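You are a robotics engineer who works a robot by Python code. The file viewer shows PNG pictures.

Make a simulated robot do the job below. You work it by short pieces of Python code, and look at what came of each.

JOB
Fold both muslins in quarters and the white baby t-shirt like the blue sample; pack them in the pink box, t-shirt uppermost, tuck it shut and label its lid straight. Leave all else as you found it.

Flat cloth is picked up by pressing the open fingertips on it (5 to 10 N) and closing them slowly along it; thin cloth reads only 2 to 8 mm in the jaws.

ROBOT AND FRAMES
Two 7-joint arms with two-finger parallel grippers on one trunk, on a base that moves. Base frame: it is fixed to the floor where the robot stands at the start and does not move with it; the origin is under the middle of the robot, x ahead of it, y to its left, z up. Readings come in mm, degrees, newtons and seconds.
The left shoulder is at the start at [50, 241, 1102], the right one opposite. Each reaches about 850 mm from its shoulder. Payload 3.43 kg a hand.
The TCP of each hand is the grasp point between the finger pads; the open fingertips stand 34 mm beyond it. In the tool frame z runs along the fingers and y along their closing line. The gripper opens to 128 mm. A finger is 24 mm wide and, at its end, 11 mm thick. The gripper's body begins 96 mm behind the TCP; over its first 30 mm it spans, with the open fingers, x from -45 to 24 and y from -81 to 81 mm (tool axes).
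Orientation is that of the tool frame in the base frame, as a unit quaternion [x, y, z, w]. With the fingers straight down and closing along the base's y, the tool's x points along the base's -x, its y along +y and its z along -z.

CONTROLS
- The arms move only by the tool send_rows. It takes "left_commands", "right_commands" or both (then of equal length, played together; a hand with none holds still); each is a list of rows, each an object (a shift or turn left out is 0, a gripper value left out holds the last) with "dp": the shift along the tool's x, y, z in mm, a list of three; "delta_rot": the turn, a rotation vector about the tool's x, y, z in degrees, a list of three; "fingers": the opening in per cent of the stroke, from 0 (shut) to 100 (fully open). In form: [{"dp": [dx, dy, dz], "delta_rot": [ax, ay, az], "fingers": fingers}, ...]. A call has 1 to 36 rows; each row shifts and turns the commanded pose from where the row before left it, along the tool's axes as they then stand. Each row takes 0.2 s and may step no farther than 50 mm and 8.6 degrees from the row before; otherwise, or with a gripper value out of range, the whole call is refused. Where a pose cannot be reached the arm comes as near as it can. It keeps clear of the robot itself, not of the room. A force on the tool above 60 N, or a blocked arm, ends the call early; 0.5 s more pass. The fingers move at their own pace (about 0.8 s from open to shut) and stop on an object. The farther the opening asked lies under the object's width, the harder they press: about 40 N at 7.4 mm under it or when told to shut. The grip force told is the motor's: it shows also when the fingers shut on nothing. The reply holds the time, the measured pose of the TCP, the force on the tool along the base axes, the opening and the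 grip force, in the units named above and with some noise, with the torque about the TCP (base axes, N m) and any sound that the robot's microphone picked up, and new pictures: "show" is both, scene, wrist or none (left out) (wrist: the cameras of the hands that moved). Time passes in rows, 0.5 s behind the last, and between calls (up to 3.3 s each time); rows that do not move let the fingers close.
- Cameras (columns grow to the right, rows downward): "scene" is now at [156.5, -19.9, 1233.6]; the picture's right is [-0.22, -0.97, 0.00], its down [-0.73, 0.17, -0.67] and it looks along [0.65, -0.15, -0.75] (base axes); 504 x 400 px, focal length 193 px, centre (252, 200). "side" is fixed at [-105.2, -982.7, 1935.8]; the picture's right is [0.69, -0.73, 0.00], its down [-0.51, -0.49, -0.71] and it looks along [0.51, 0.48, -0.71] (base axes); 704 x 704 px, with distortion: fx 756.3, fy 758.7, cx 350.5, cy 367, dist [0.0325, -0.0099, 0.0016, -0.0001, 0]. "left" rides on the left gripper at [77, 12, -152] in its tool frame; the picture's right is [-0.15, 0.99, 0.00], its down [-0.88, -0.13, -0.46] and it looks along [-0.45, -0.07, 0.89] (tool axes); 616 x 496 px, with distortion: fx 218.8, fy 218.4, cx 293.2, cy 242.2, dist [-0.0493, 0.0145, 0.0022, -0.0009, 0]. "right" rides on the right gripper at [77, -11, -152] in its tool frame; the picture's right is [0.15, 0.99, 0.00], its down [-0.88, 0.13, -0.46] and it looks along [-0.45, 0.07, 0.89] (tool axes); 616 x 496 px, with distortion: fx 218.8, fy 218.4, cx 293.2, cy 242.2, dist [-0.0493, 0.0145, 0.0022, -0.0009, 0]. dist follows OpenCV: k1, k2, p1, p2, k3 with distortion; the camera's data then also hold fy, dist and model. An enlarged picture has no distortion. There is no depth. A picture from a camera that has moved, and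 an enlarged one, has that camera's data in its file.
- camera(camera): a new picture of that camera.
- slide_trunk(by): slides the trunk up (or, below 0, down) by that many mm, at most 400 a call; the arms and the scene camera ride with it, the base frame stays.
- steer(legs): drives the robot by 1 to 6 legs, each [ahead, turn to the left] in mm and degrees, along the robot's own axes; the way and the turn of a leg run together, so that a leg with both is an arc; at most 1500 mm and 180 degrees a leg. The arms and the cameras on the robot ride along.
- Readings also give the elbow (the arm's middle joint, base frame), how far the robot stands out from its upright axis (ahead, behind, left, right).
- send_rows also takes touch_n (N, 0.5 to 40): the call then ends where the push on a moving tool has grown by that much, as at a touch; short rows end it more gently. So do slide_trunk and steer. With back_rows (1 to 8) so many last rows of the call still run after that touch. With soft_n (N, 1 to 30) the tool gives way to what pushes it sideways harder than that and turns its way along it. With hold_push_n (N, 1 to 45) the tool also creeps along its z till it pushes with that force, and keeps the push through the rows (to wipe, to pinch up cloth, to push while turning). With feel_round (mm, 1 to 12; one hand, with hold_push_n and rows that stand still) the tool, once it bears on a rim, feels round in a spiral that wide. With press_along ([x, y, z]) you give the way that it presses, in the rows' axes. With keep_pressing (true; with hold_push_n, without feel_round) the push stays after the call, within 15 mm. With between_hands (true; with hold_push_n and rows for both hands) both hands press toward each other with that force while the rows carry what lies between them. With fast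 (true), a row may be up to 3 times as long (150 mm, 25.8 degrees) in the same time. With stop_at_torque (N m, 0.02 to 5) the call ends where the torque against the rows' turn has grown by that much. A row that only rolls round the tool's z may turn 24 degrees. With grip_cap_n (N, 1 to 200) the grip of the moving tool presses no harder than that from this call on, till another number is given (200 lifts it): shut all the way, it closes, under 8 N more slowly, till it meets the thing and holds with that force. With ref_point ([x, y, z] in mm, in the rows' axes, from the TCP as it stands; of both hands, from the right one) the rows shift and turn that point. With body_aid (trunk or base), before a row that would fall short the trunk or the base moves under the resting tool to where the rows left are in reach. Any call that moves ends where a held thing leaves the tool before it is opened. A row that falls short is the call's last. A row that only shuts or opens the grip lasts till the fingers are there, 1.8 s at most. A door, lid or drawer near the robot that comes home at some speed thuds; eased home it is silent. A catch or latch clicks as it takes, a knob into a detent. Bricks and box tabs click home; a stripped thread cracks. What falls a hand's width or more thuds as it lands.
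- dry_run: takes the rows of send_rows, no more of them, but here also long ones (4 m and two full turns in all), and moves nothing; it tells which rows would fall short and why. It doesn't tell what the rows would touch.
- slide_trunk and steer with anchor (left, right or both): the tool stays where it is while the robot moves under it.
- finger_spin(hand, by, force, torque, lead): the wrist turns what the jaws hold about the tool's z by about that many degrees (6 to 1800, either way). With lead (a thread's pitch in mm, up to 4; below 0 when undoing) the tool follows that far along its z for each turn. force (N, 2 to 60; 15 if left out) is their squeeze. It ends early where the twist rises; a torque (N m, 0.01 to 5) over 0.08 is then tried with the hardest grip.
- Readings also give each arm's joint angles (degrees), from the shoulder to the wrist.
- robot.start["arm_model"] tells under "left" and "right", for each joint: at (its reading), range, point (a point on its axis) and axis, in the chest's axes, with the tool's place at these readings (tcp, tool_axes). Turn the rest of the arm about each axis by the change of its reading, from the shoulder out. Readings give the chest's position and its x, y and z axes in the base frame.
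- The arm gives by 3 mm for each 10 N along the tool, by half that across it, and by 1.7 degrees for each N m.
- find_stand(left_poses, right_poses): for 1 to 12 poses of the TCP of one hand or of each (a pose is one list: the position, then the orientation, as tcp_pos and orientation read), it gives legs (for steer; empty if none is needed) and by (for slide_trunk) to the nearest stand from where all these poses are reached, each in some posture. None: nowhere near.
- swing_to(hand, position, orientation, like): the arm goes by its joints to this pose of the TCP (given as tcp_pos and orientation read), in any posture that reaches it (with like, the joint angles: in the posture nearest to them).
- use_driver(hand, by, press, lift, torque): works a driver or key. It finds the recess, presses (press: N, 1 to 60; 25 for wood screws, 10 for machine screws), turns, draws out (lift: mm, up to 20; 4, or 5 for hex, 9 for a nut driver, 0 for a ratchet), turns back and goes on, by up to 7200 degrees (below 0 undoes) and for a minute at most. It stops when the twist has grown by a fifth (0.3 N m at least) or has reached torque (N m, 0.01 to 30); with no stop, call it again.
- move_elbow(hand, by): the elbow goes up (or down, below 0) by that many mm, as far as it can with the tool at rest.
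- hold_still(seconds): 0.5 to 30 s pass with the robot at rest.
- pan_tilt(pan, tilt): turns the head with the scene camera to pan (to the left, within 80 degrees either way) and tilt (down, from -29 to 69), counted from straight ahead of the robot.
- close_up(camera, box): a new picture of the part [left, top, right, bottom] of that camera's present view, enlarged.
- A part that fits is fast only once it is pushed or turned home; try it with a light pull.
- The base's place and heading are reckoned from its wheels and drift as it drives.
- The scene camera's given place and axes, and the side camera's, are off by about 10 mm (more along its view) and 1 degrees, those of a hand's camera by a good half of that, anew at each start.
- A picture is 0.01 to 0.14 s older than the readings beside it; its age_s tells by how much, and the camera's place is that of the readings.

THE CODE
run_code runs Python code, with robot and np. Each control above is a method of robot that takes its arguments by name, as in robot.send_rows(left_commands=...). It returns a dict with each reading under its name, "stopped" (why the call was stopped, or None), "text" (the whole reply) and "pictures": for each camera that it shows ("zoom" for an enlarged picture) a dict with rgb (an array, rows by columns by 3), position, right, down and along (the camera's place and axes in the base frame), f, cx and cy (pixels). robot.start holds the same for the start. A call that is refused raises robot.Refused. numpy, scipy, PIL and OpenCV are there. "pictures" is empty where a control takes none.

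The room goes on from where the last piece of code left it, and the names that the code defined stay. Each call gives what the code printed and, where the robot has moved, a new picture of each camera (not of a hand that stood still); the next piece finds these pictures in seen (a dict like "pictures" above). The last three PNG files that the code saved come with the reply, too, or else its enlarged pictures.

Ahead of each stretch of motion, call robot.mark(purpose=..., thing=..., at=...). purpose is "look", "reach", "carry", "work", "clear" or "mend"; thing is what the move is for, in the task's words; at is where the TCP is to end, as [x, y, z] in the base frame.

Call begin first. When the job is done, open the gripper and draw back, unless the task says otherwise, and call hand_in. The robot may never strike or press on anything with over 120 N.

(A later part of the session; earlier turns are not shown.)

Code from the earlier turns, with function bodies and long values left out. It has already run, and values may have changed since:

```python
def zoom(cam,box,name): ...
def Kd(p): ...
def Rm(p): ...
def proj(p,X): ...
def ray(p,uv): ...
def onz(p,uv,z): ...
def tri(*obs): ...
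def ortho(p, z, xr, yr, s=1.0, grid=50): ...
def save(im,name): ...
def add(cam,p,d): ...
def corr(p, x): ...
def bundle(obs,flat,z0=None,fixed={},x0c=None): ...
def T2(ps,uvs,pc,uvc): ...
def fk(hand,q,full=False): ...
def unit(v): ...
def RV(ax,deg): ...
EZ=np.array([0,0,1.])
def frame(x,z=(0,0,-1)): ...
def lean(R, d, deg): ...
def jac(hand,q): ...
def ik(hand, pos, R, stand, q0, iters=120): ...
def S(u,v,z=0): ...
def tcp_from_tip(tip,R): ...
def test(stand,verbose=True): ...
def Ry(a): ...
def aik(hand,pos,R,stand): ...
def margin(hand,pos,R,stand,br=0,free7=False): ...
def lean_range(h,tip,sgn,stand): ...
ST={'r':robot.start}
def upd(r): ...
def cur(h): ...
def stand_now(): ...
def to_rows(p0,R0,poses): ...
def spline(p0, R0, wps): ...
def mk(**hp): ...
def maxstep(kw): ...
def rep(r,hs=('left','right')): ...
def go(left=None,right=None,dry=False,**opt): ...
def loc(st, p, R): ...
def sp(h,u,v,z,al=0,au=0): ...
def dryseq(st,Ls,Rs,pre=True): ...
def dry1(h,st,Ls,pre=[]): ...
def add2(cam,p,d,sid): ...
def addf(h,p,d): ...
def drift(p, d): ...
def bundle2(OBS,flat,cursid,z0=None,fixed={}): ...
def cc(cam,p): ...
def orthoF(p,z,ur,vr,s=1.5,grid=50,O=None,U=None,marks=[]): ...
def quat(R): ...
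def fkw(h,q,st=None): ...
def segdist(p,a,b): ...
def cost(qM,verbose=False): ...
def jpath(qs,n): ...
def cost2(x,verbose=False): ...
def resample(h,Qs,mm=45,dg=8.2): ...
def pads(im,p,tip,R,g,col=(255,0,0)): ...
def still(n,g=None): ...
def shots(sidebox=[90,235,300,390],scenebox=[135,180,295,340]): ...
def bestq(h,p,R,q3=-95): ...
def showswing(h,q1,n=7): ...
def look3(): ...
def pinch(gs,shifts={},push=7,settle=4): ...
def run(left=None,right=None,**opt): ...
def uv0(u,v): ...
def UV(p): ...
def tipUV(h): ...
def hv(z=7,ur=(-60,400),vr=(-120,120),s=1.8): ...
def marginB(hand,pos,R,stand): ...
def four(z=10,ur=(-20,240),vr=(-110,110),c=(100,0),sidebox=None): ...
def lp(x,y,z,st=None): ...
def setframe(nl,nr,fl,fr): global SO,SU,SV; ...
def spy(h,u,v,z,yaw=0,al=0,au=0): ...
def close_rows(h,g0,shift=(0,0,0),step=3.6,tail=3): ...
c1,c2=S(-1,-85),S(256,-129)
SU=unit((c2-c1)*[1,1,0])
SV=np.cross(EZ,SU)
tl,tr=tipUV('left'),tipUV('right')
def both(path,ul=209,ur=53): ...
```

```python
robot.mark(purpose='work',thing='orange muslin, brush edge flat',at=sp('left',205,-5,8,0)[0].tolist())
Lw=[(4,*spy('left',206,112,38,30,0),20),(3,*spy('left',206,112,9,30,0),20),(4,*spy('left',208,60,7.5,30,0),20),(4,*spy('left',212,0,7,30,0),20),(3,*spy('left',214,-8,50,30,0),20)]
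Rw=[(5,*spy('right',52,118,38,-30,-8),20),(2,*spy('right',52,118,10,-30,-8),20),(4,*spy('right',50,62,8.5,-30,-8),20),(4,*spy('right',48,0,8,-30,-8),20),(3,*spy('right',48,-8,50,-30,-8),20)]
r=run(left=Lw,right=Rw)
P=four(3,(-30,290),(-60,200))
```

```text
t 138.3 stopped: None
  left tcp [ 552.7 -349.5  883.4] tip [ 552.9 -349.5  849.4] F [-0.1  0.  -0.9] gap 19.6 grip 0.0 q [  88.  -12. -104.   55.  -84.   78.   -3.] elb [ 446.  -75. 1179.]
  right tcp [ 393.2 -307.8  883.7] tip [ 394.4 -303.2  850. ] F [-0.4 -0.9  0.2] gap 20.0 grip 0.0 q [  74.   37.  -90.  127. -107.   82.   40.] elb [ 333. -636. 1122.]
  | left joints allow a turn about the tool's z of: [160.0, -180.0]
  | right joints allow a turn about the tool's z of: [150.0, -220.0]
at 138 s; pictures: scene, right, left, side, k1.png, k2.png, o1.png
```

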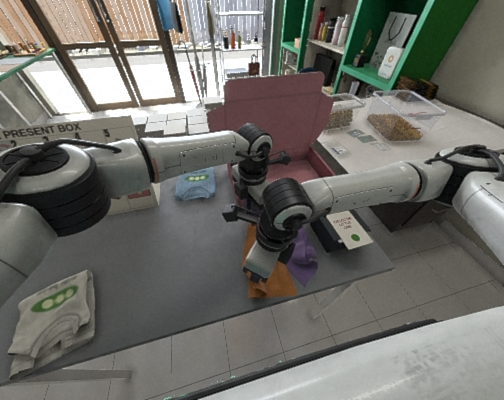

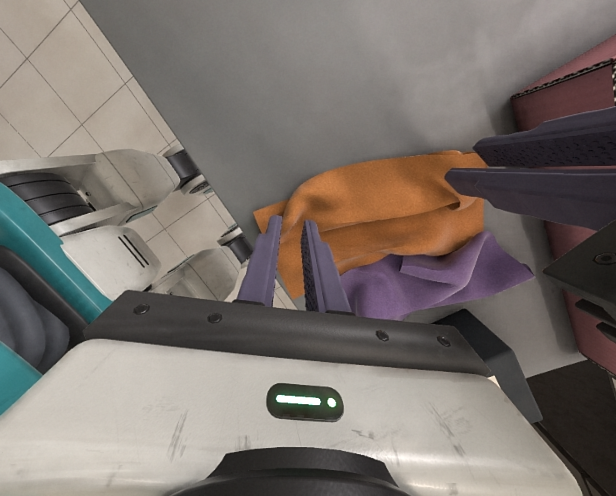

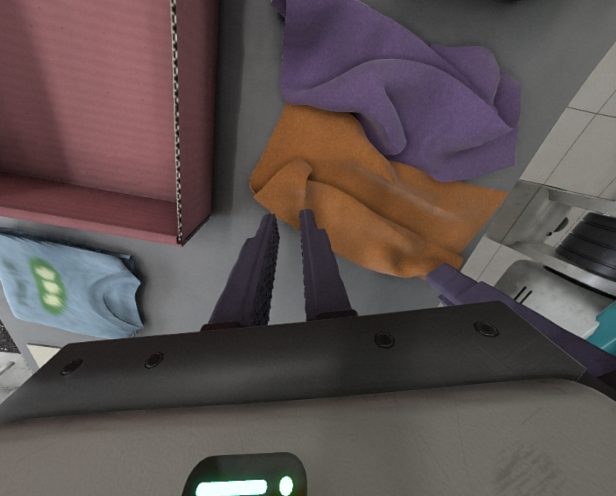

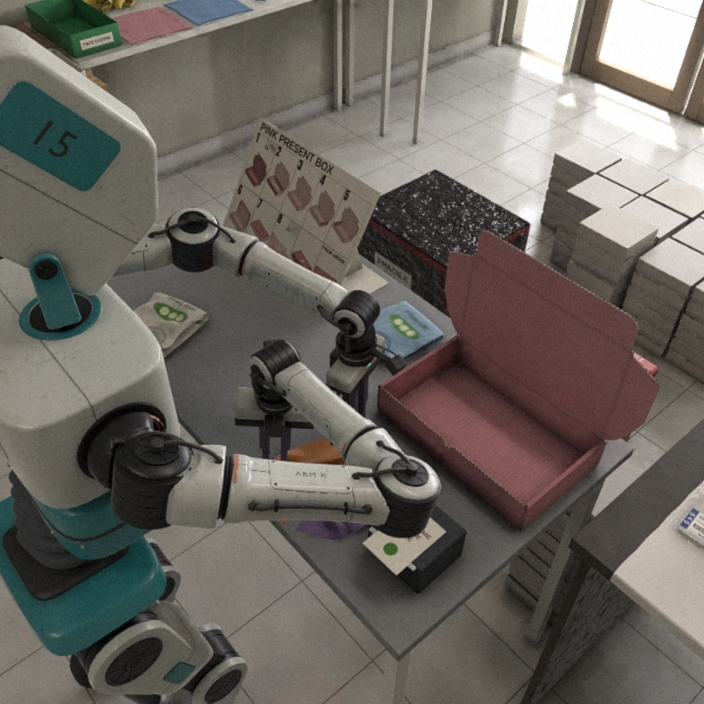

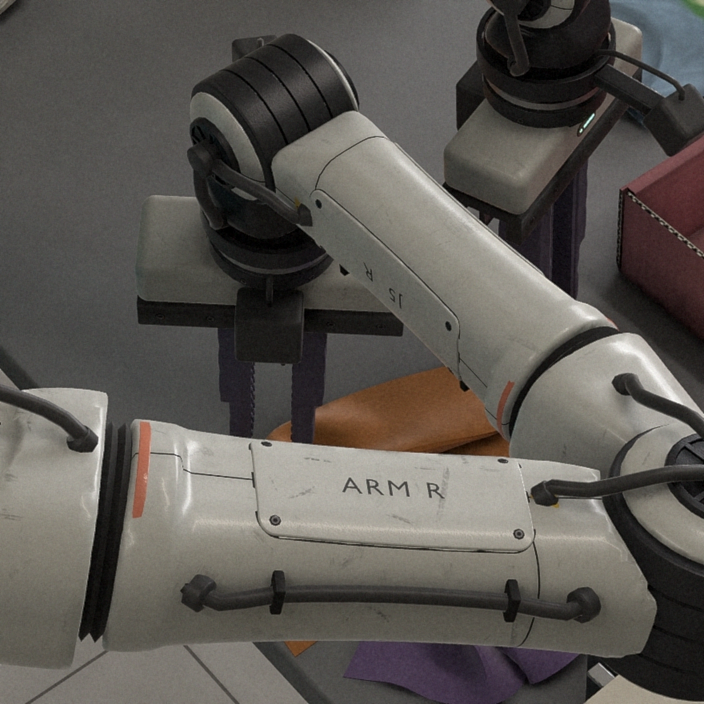

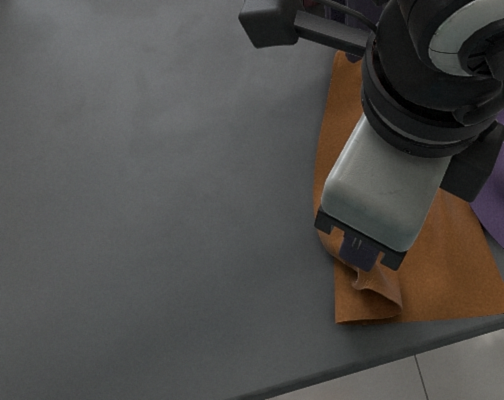

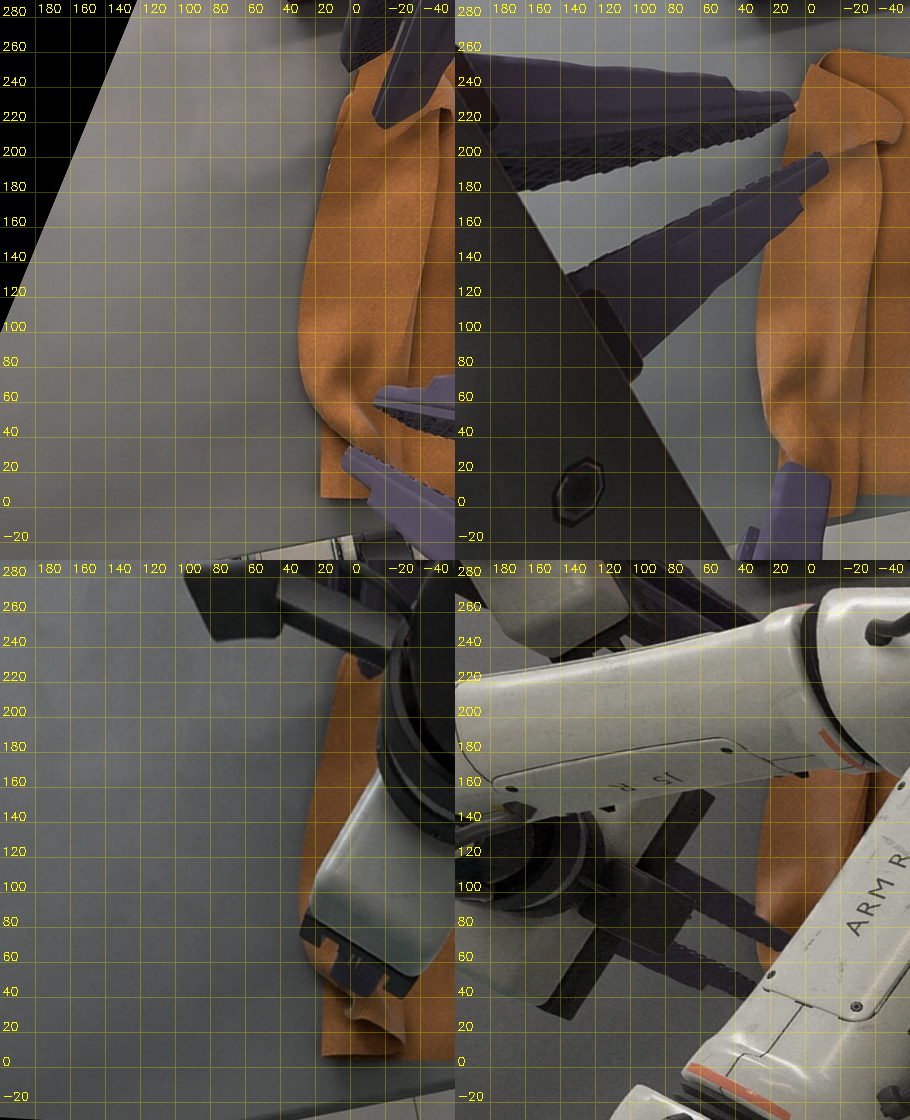

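```python
robot.mark(purpose='mend',thing='orange muslin, pull flat',at=sp('left',112,125,6,25)[0].tolist())
r=run(left=[(4,*spy('left',160,50,55,10,18),6),(4,*spy('left',112,12,22,0,25),6),(2,*spy('left',112,12,10,0,25),6)],right=[(4,*spy('right',85,-60,58,-10,-22),6),(4,*spy('right',112,-56,26,0,-25),6),(2,*spy('right',112,-56,10,0,-25),6)])
if r:
    r=upd(robot.send_rows(left_commands=still(4),right_commands=still(4),hold_push_n=5,keep_pressing=True)); rep(r); print(tipUV('left'),tipUV('right'))
    j1=zoom('left',[170,90,430,300],'j1.png'); j2=zoom('right',[170,90,430,300],'j2.png')
```

```text
t 140.6 stopped: None
  left tcp [ 466.2 -288.9  841.2] tip [ 461.9 -302.7  810.4] F [-0.3  0.3 -1.5] gap 5.1 grip 0.0 q [  79.   20. -103.   97.  -91.   52.  -25.] elb [ 458.   94. 1135.]
  right tcp [ 437.7 -381.8  839.9] tip [ 442.  -368.1  809.1] F [0.3 0.3 1.2] gap 6.2 grip 0.1 q [  66.   60.  -91.  121. -104.   54.  -20.] elb [ 234. -712. 1124.]
  | left joints allow a turn about the tool's z of: [140.0, -200.0]
  | right joints allow a turn about the tool's z of: [190.0, -150.0]
t 141.6 stopped: None
  left tcp [ 465.2 -292.3  837.3] tip [ 461.  -306.1  806.5] F [1.1 1.1 6.3] gap 5.1 grip 0.0 q [  79.   19. -103.   96.  -92.   52.  -25.] elb [ 458.   91. 1132.]
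  right tcp [ 438.5 -379.2  837.6] tip [ 442.9 -365.5  806.8] F [-0.5 -1.   4.8] gap 6.2 grip 0.0 q [  66.   59.  -91.  120. -104.   54.  -19.] elb [ 236. -710. 1122.]
  | left joints allow a turn about the tool's z of: [140.0, -200.0]
  | right joints allow a turn about the tool's z of: [190.0, -150.0]
[112.6   8.4   7. ] [112.1 -53.6   7.3]
at 142 s; pictures: scene, right, left, side, j1.png, j2.png
```

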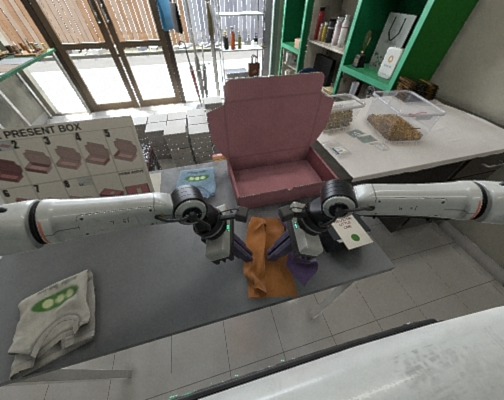

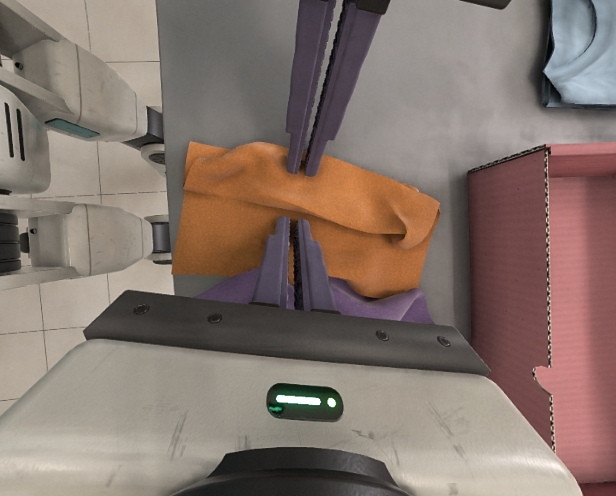

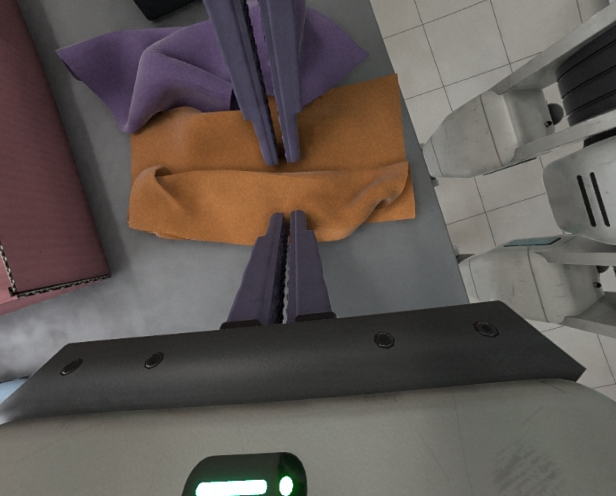

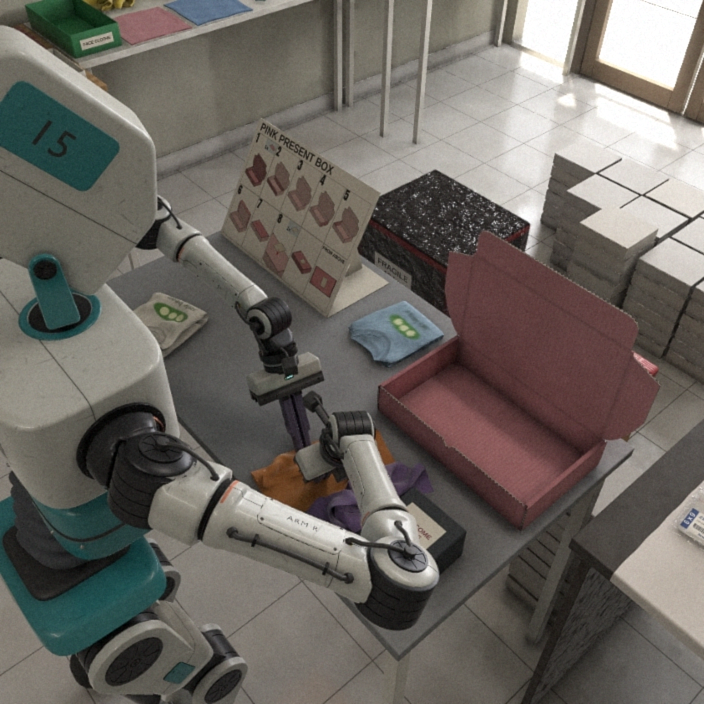

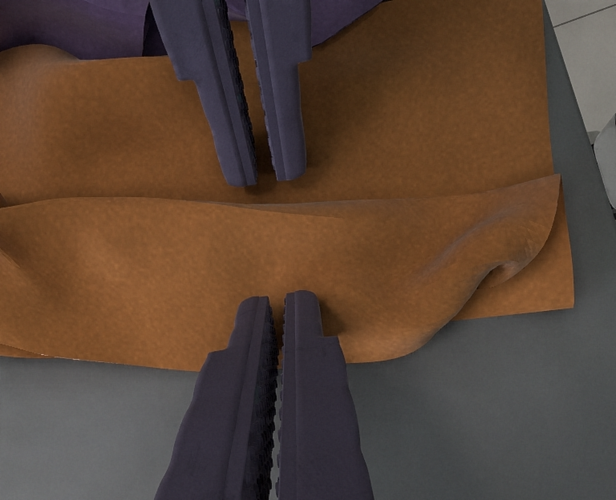

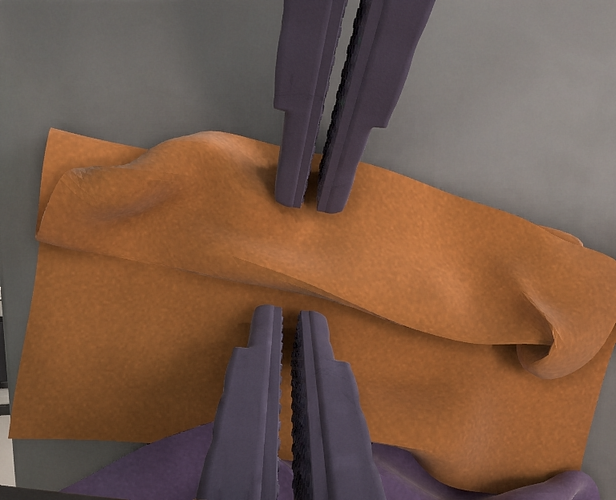

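```python
def slide_rows(h,vec,n):
    d=cur(h)[1].T@np.array(vec,float)/n
    return [{'dp':d.tolist(),'delta_rot':[0,0,0]} for _ in range(n)]
r=upd(robot.send_rows(left_commands=slide_rows('left',112*SV,9),right_commands=still(9),hold_push_n=5,keep_pressing=True)); rep(r); print(tipUV('left'),tipUV('right'))
P=four(3,(-30,290),(-150,170))
```

```text
t 143.9 stopped: None
  left tcp [ 496.7 -193.9  836.9] tip [ 492.7 -208.4  806.4] F [-1.1 -5.  21. ] gap 5.1 grip 0.1 q [  78.   36. -102.  101.  -87.   52.  -40.] elb [ 431.  179. 1136.]
  right tcp [ 438.2 -379.3  837.6] tip [ 442.7 -365.5  806.8] F [ 0.6 -0.5  5.3] gap 6.2 grip 0.1 q [  66.   59.  -91.  120. -104.   54.  -19.] elb [ 236. -710. 1122.]
  | left joints allow a turn about the tool's z of: [130.0, -210.0]
  | right joints allow a turn about the tool's z of: [190.0, -150.0]
[115.4 111.1   6.9] [111.9 -53.7   7.3]
at 144 s; pictures: scene, left, side, k1.png, k2.png, o1.png
```

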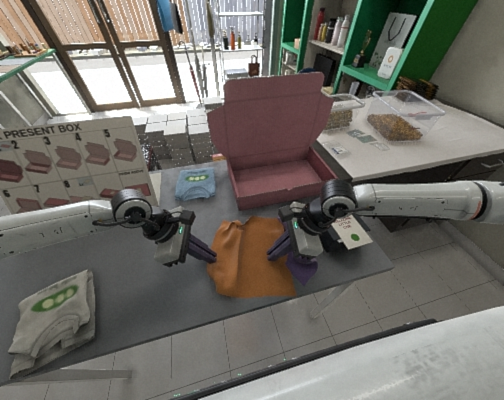

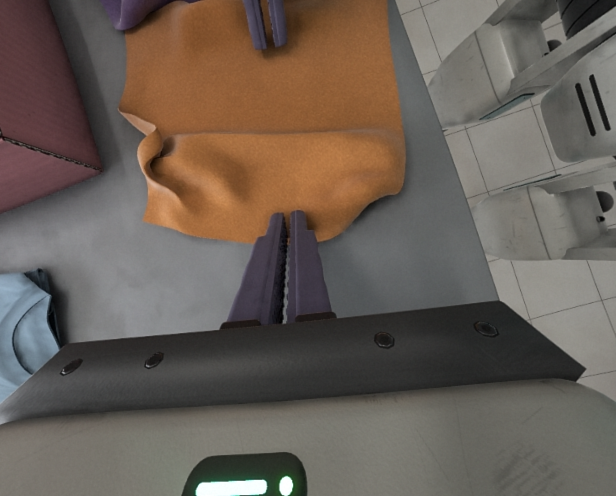

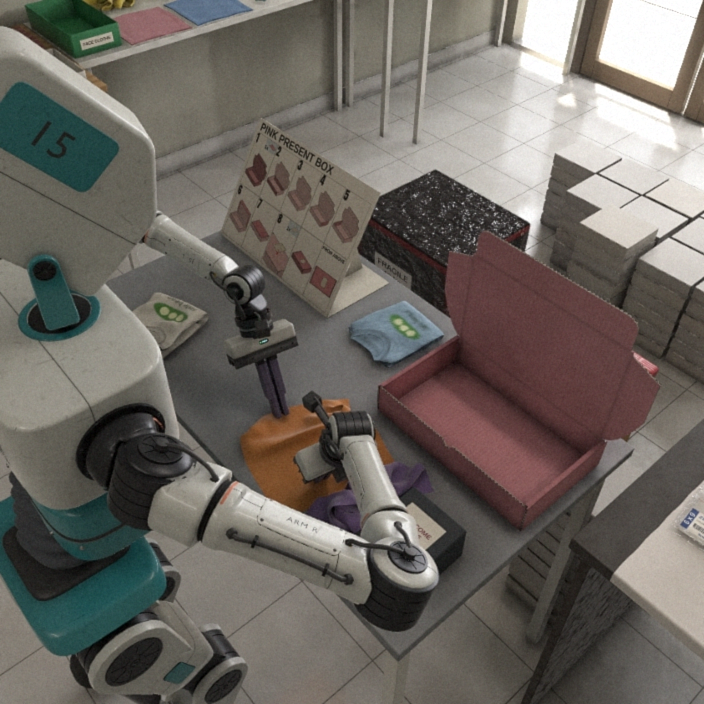

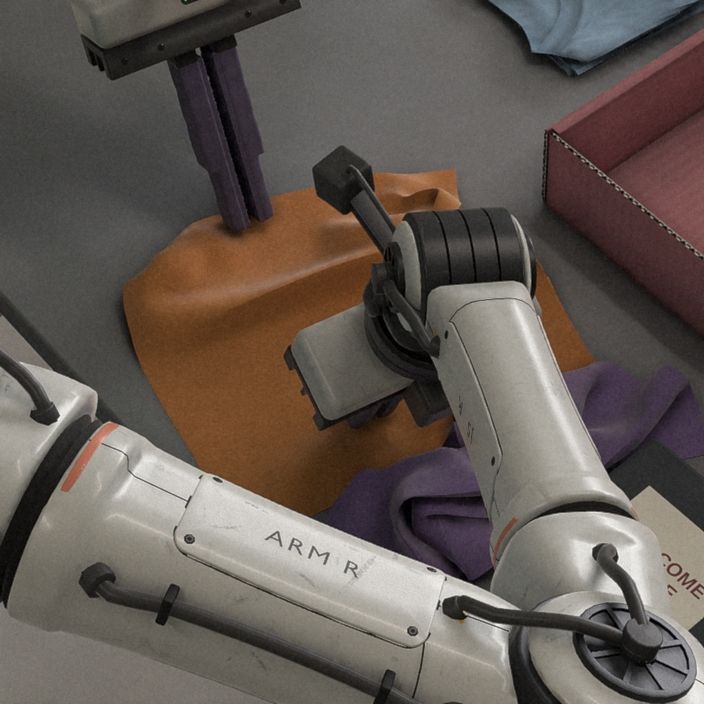

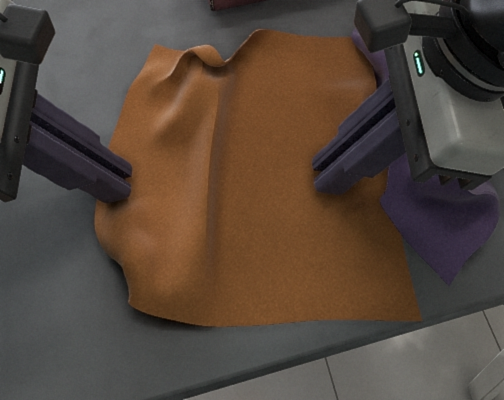

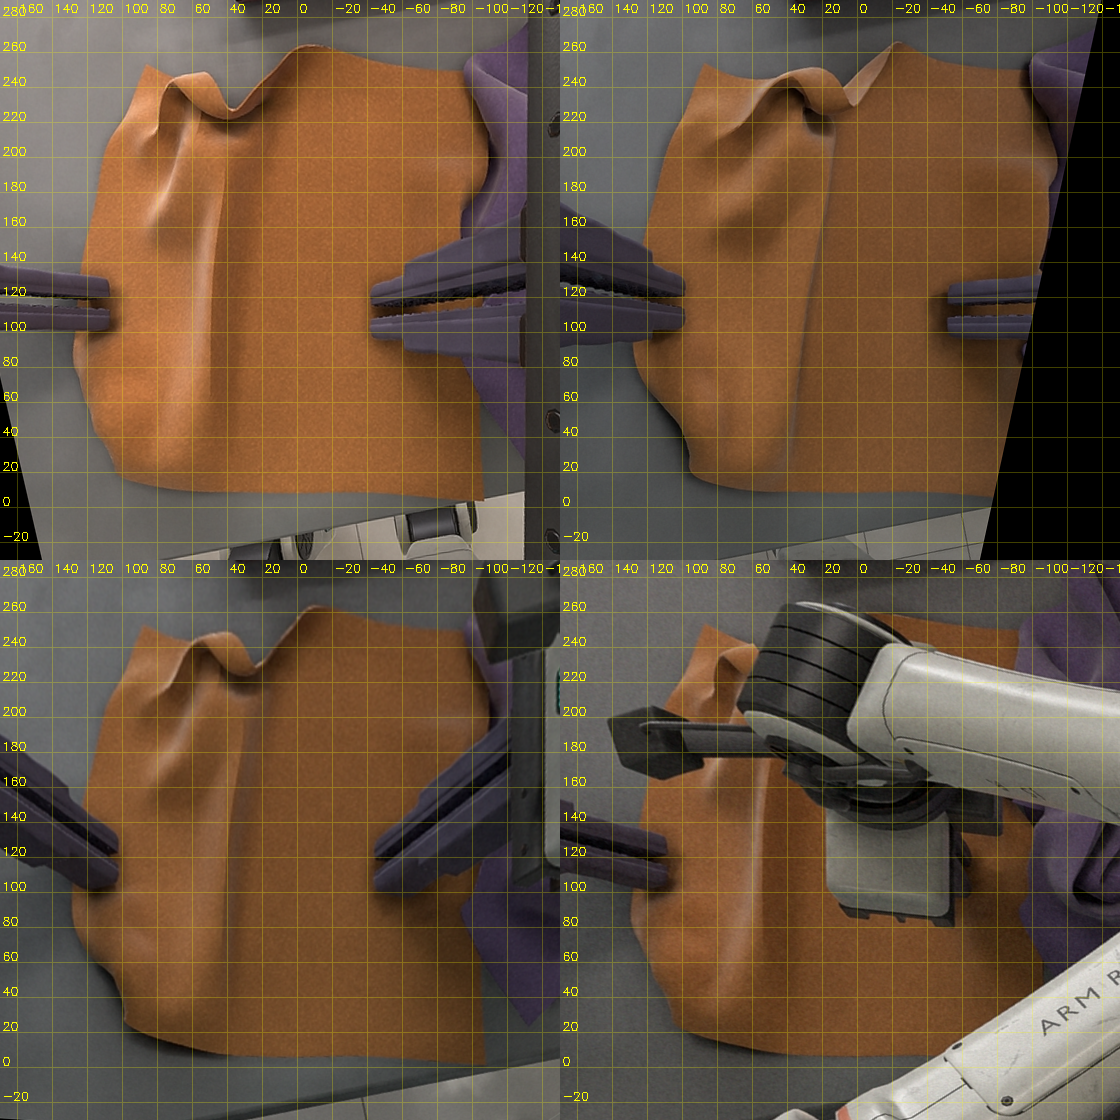

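```python
robot.mark(purpose='reach',thing='orange muslin, middle of left edge',at=sp('left',129,110,1)[0].tolist())
r=run(left=[(2,*spy('left',117,114,20,0,22),52),(4,*spy('left',129,110,18,0,0),52),(2,*spy('left',129,110,5,0,0),52)])
def half_close(hs,g0,g1=28,push=9.5,settle=5):
    gs=list(np.arange(g0-4,g1-0.1,-4))
    kw={h+'_commands':still(settle)+[{'dp':[0,0,0],'delta_rot':[0,0,0],'fingers':float(g/1.28)} for g in gs] for h in hs}
    r=upd(robot.send_rows(**kw,hold_push_n=push,keep_pressing=True)); rep(r,hs); return r
def end_close(hs,g0=28,push=8):
    gs=list(np.arange(g0-4,7,-4))+[0]
    kw={h+'_commands':[{'dp':[0,0,0],'delta_rot':[0,0,0],'fingers':float(g/1.28)} for g in gs]+still(2,0) for h in hs}
    r=upd(robot.send_rows(**kw,hold_push_n=push)); rep(r,hs); return r
if r:
    robot.mark(purpose='work',thing='orange muslin, pinch middle of left edge',at=sp('left',129,110,1)[0].tolist())
    r=half_close(['left'],52); j1=zoom('left',[190,120,390,280],'j1.png')
```

```text
t 145.9 stopped: None
  left tcp [ 505.2 -208.2  835.3] tip [ 505.3 -207.7  801.3] F [-0.8  1.3 17.7] gap 52.2 grip 0.1 q [  86.   15. -108.   93.  -95.   72.  -20.] elb [ 466.   69. 1170.]
  | left joints allow a turn about the tool's z of: [150.0, -190.0]
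t 149.8 stopped: None
  left tcp [ 506.  -208.7  835.4] tip [ 506.  -208.2  801.4] F [ 0.8 -0.4  9. ] gap 27.1 grip 0.5 q [  87.   15. -108.   93.  -95.   72.  -20.] elb [ 467.   69. 1169.]
  | left joints allow a turn about the tool's z of: [150.0, -190.0]
at 150 s; pictures: scene, left, side, j1.png
```

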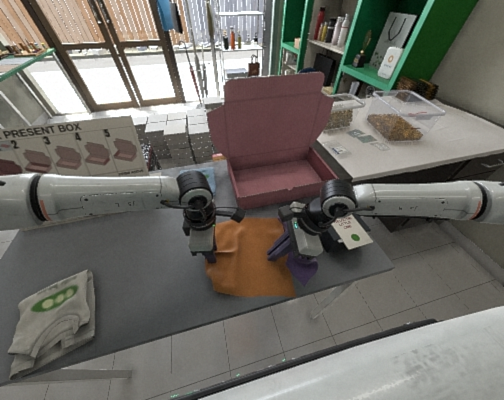

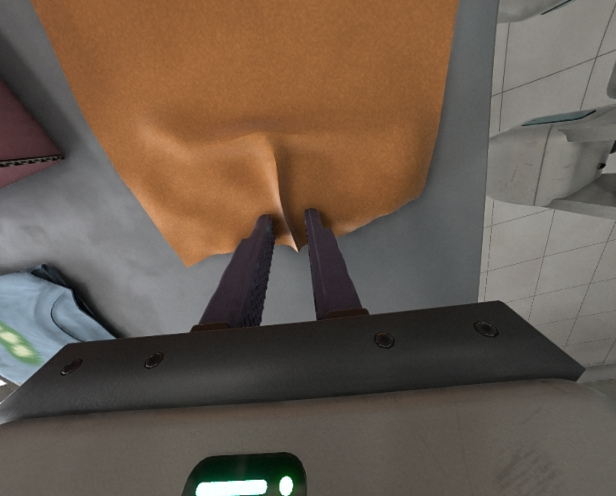

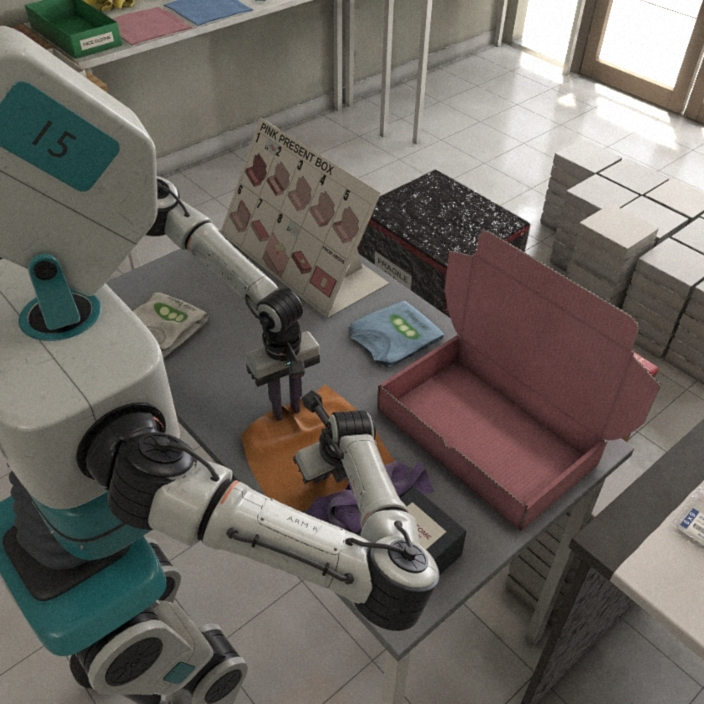

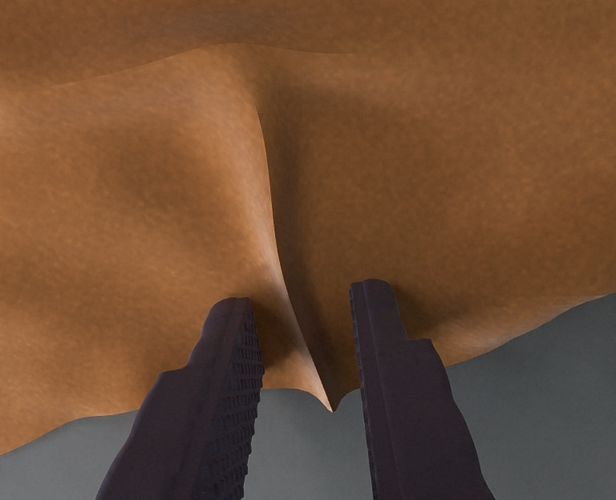

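```python
def cmdpose(h):
    p,R=cur(h); F=np.array(ST['r'][h+'_wrist_force'])
    if np.linalg.norm(F)>4:
        f=R.T@F; p=p-R@(f*[0.15,0.15,0.3])
    return p,R
def mk(**hp):
    kw={}
    for h,poses in hp.items():
        if poses is None: continue
        p0,R0=cmdpose(h); kw[h+'_commands']=to_rows(p0,R0,poses)
    return kw
r=end_close(['left'])
if r['left_finger_gap']>1:
    robot.mark(purpose='mend',thing='orange muslin, draw flat',at=sp('left',135,230,30)[0].tolist())
    r=run(left=[(2,*spy('left',129,114,14)),(3,*spy('left',130,132,28))])
    r=run(left=[(2,*spy('left',131,136,30)),(7,*spy('left',137,235,32,0,5))],right=[(2,*spy('right',112,-56,22,0,-22),52),(7,*spy('right',130,-5,50,0,-4),52)])
    P=four(2,(-30,290),(-50,270))
```

```text
t 153.0 stopped: None
  left tcp [ 505.3 -208.2  835.4] tip [ 505.3 -207.6  801.4] F [ 0.1 -1.3  7.5] gap 2.1 grip 33.0 q [  87.   15. -108.   93.  -95.   72.  -20.] elb [ 467.   69. 1169.]
  | left joints allow a turn about the tool's z of: [150.0, -190.0]
t 154.4 stopped: None
  left tcp [ 511.5 -193.2  859.2] tip [ 511.3 -193.3  825.2] F [-0.3 -2.2 -1.4] gap 2.1 grip 33.1 q [  89.   19. -106.   96.  -93.   73.  -23.] elb [ 465.   91. 1182.]
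  | left joints allow a turn about the tool's z of: [150.0, -190.0]
t 156.8 stopped: None
  left tcp [549.6 -91.6 865.8] tip [548.7 -94.1 831.9] F [-0.6 -1.1 -0.9] gap 2.1 grip 32.9 q [  89.   38. -106.  100.  -90.   71.  -38.] elb [ 432.  187. 1184.]
  right tcp [ 473.4 -326.9  881.5] tip [ 474.1 -324.7  847.6] F [ 0.  -0.7  0.4] gap 52.4 grip 0.1 q [  79.   33.  -91.  109. -101.   83.   -3.] elb [ 352. -618. 1140.]
  | left joints allow a turn about the tool's z of: [130.0, -210.0]
  | right joints allow a turn about the tool's z of: [190.0, -170.0]
at 157 s; pictures: scene, right, left, side, k1.png, k2.png, o1.png
```

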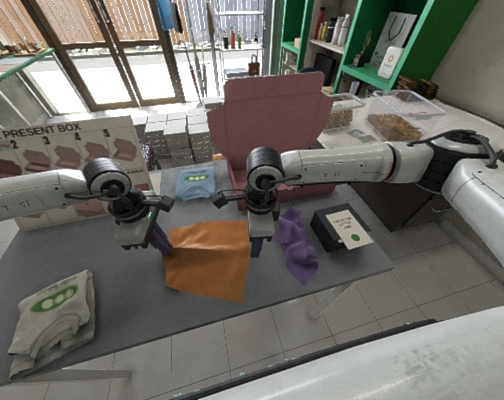

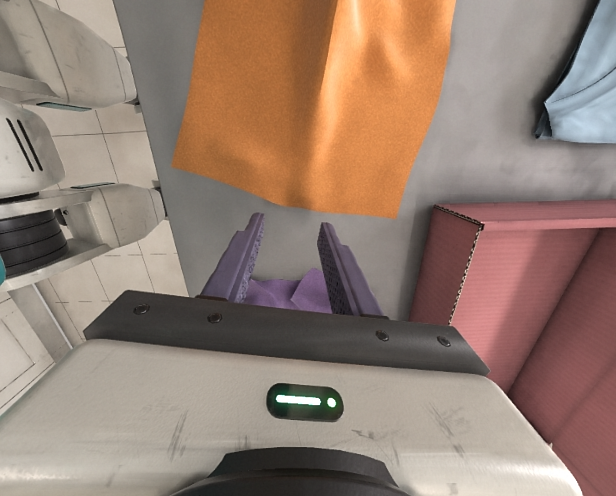

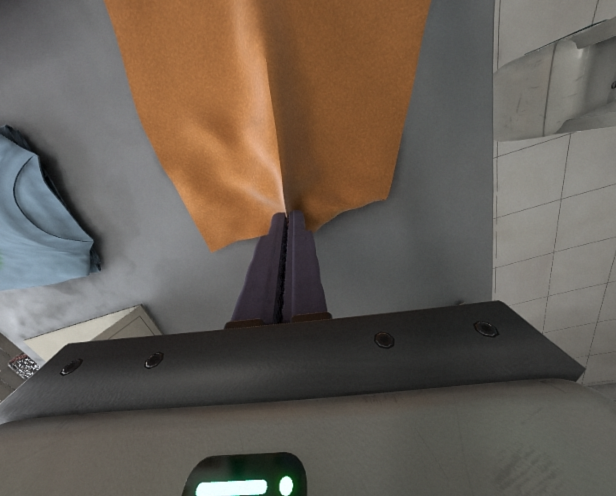

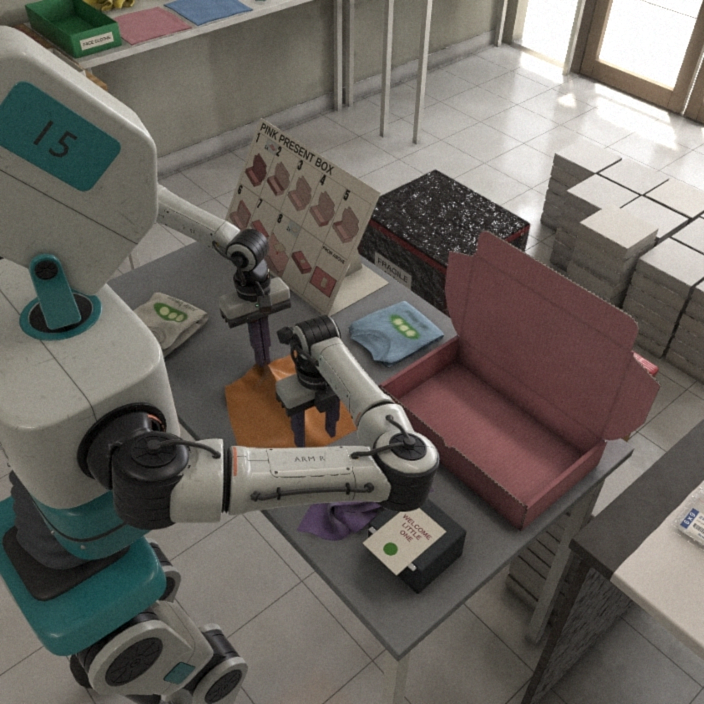

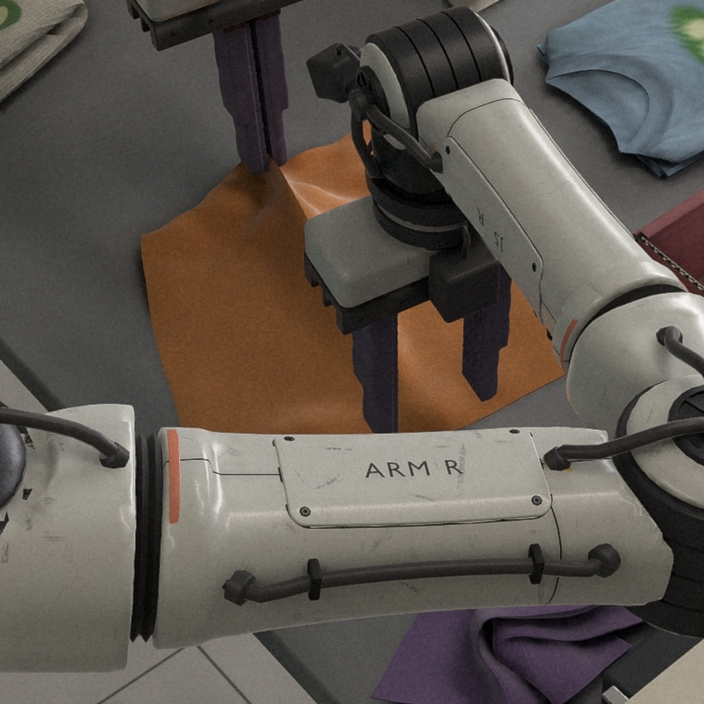

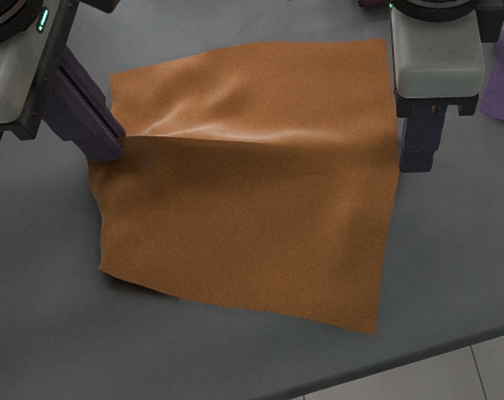

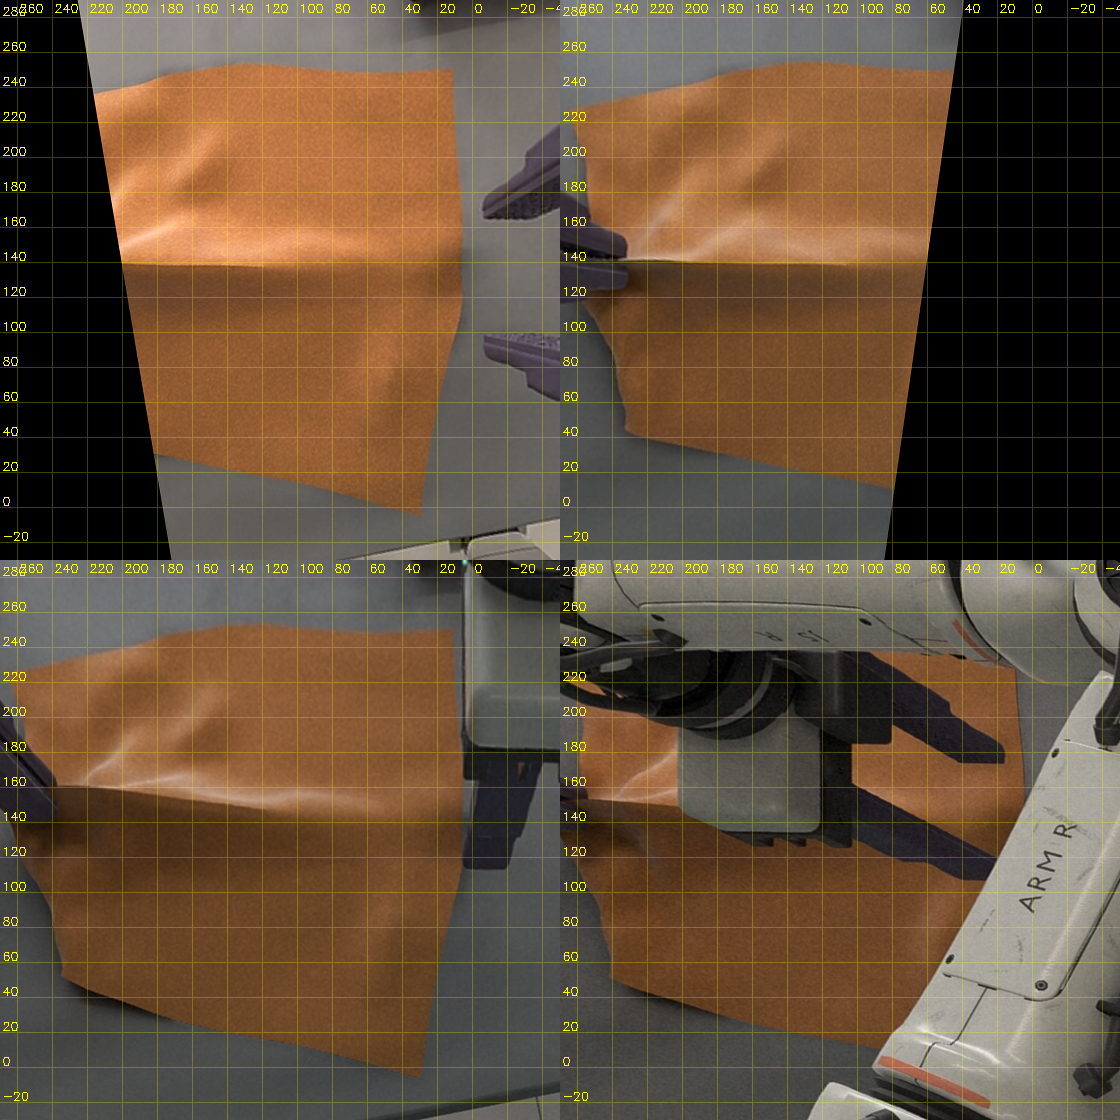

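```python
robot.mark(purpose='reach',thing='orange muslin, middle of right edge',at=sp('right',123,22,1)[0].tolist())
r=run(right=[(3,*spy('right',123,22,20,0,0),52),(2,*spy('right',123,22,5,0,0),52)])
if r:
    robot.mark(purpose='work',thing='orange muslin, pinch middle of right edge',at=sp('right',123,22,1)[0].tolist())
    r=half_close(['right'],52,settle=4); j1=zoom('right',[190,120,390,280],'j1.png')
    r=end_close(['right']); j2=zoom('right',[190,120,390,280],'j2.png')
```

```text
t 158.5 stopped: None
  right tcp [ 474.8 -296.5  838.4] tip [ 474.6 -296.5  804.4] F [ 0.7 -0.4  0.7] gap 52.4 grip 0.2 q [  76.   24.  -95.  102. -105.   83.   -0.] elb [ 373. -575. 1119.]
  | right joints allow a turn about the tool's z of: [190.0, -170.0]
t 161.1 stopped: None
  right tcp [ 475.3 -295.6  836.1] tip [ 475.4 -295.5  802.1] F [ 0.9 -0.4  9.3] gap 27.1 grip 0.5 q [  75.   24.  -95.  102. -106.   82.   -0.] elb [ 372.1 -576.  1118. ]
  | right joints allow a turn about the tool's z of: [190.0, -170.0]
t 168.7 stopped: None
  right tcp [ 475.3 -295.6  836.2] tip [ 475.2 -295.6  802.2] F [0.1 0.1 7.8] gap 7.6 grip 4.7 q [  75.   24.  -95.  102. -105.   82.   -0.] elb [ 373. -574. 1118.]
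  | right joints allow a turn about the tool's z of: [190.0, -170.0]
at 169 s; pictures: scene, right, side, j1.png, j2.png
```

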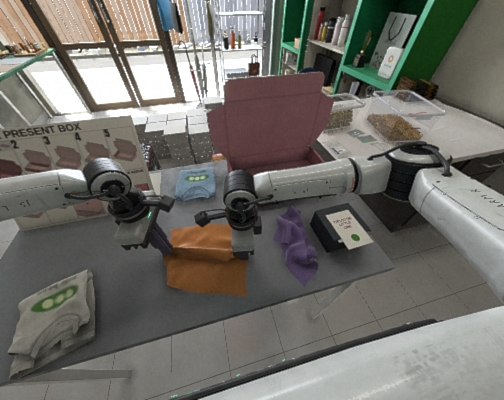

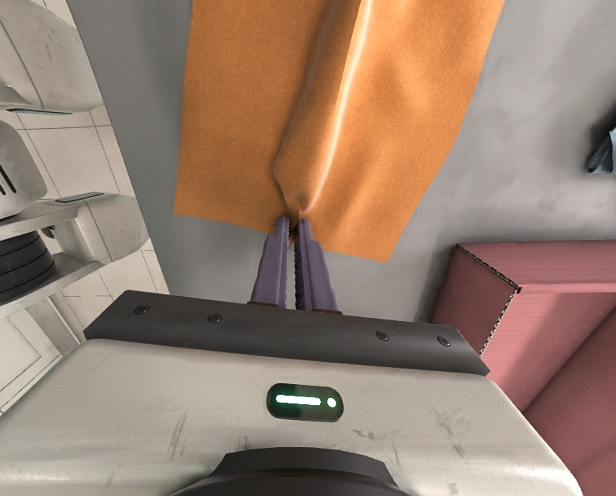

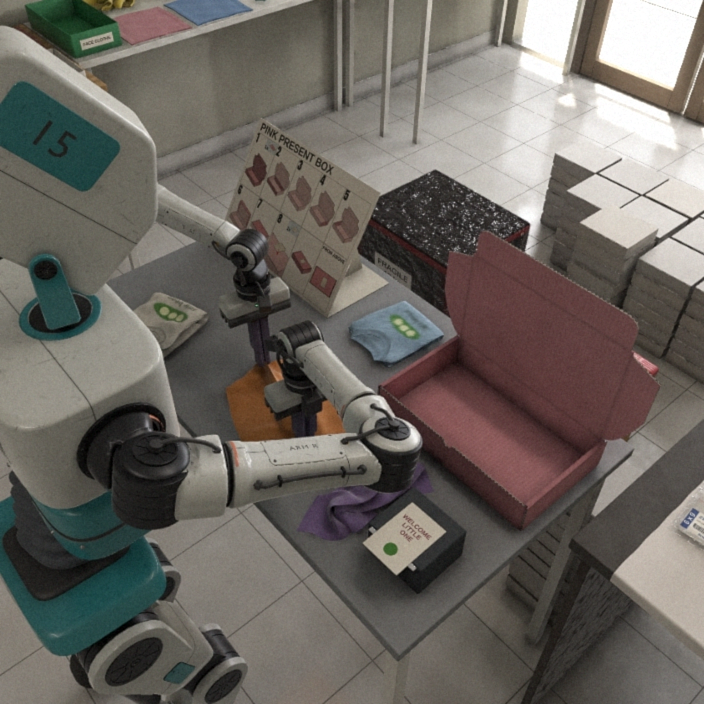

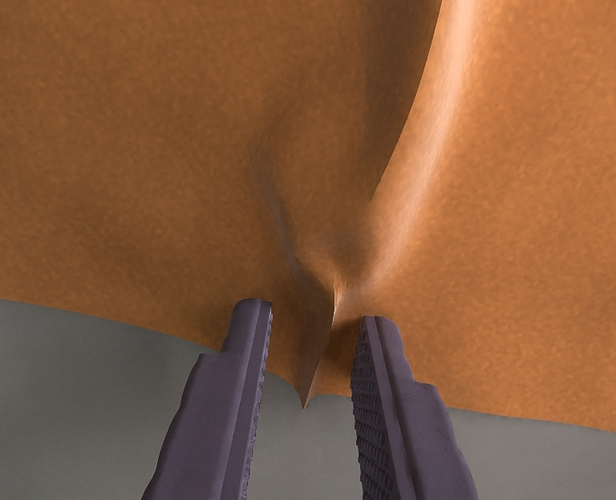

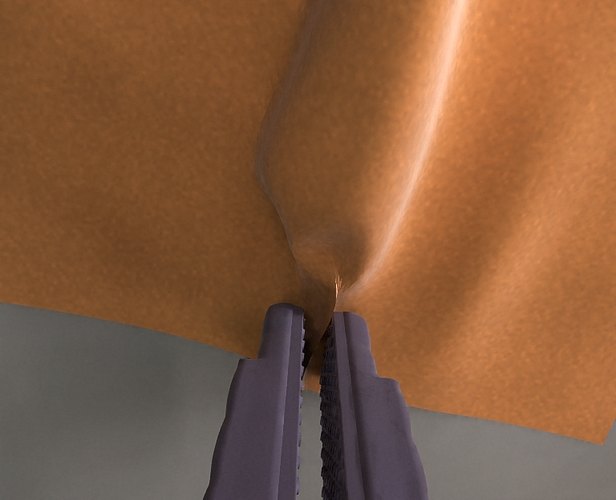

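```python
r=upd(robot.send_rows(right_commands=[{'dp':[0,0,-1.5],'delta_rot':[0,0,0],'fingers':0},{'dp':[0,0,0],'delta_rot':[0,0,0],'fingers':0}])); rep(r,['right'])
print(tipUV('left'),tipUV('right'))
```

```text
t 169.5 stopped: None
  right tcp [ 475.  -295.7  836.2] tip [ 474.9 -295.7  802.2] F [0.2 0.4 5.3] gap 2.1 grip 30.7 q [  75.   24.  -95.  102. -106.   82.   -0.] elb [ 373. -575. 1118.]
  | right joints allow a turn about the tool's z of: [190.0, -170.0]
[136.9 236.4  32.5] [123.   22.4   2.7]
at 170 s; pictures: scene, right, side
```

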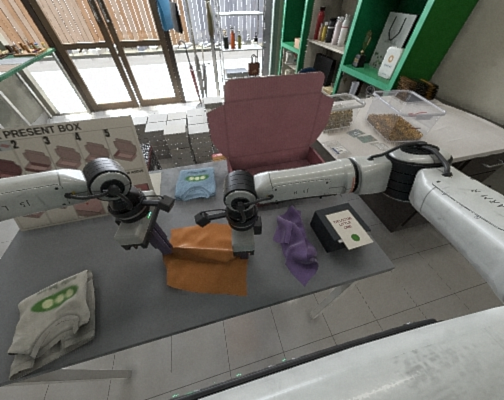

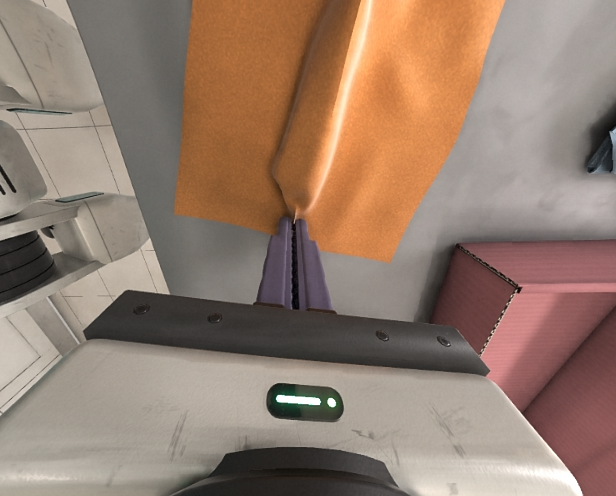

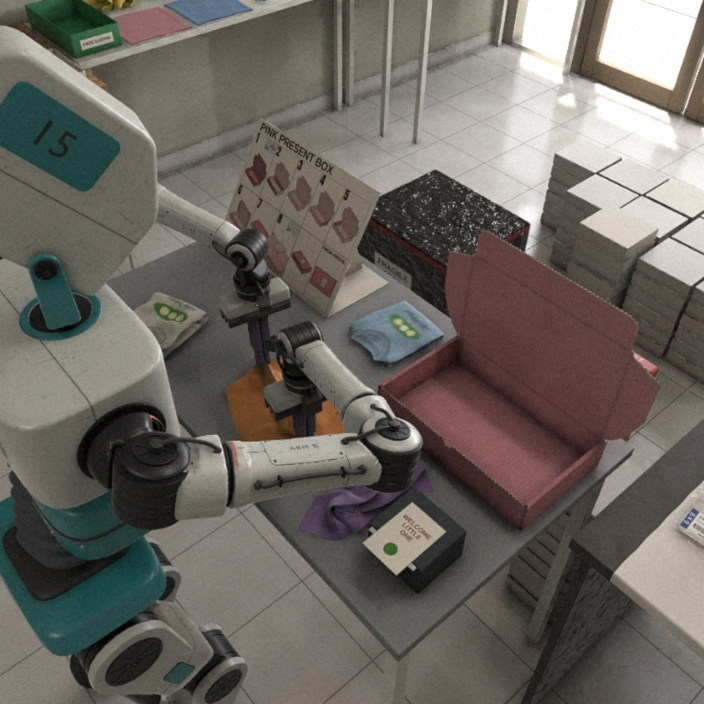

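```python
SO=np.array([361.5,-198.,0]); SU=RV(EZ,-6)@[1,0,0]; SV=np.cross(EZ,SU)
tl,tr=tipUV('left'),tipUV('right'); print(tl,tr)
robot.mark(purpose='work',thing='orange muslin, fold in half by its middle line',at=sp('right',85,-100,140)[0].tolist())
r=run(left=[(3,*spy('left',160,120,55,-7,6)),(6,*spy('left',85,121,140,0,6))],right=[(3,*spy('right',120,-95,48,-7,-3)),(6,*spy('right',85,-100,140,0,-6))])
a=zoom('side',[190,330,400,500],'k1.png'); j1=zoom('left',[120,0,480,300],'j1.png'); j2=zoom('right',[120,0,480,300],'j2.png')
```

```text
[175.3 122.7  32.5] [123.  -85.3   2.7]
t 171.8 stopped: None
  left tcp [458.7 -82.6 973.3] tip [458.3 -86.1 939.5] F [ 1.  -0.3  0.6] gap 2.1 grip 32.9 q [100.  48. -98. 124. -83.  80. -15.] elb [ 398.  235. 1230.]
  right tcp [ 435.4 -310.2  973.1] tip [ 435.8 -306.7  939.3] F [ 0.9 -0.6  1.7] gap 2.1 grip 30.9 q [ 86.  34. -83. 119. -90.  90.  -5.] elb [ 354. -623. 1178.]
  | left joints allow a turn about the tool's z of: [150.0, -190.0]
  | right joints allow a turn about the tool's z of: [170.0, -160.0]
at 173 s; pictures: scene, right, left, side, k1.png, j1.png, j2.png
```

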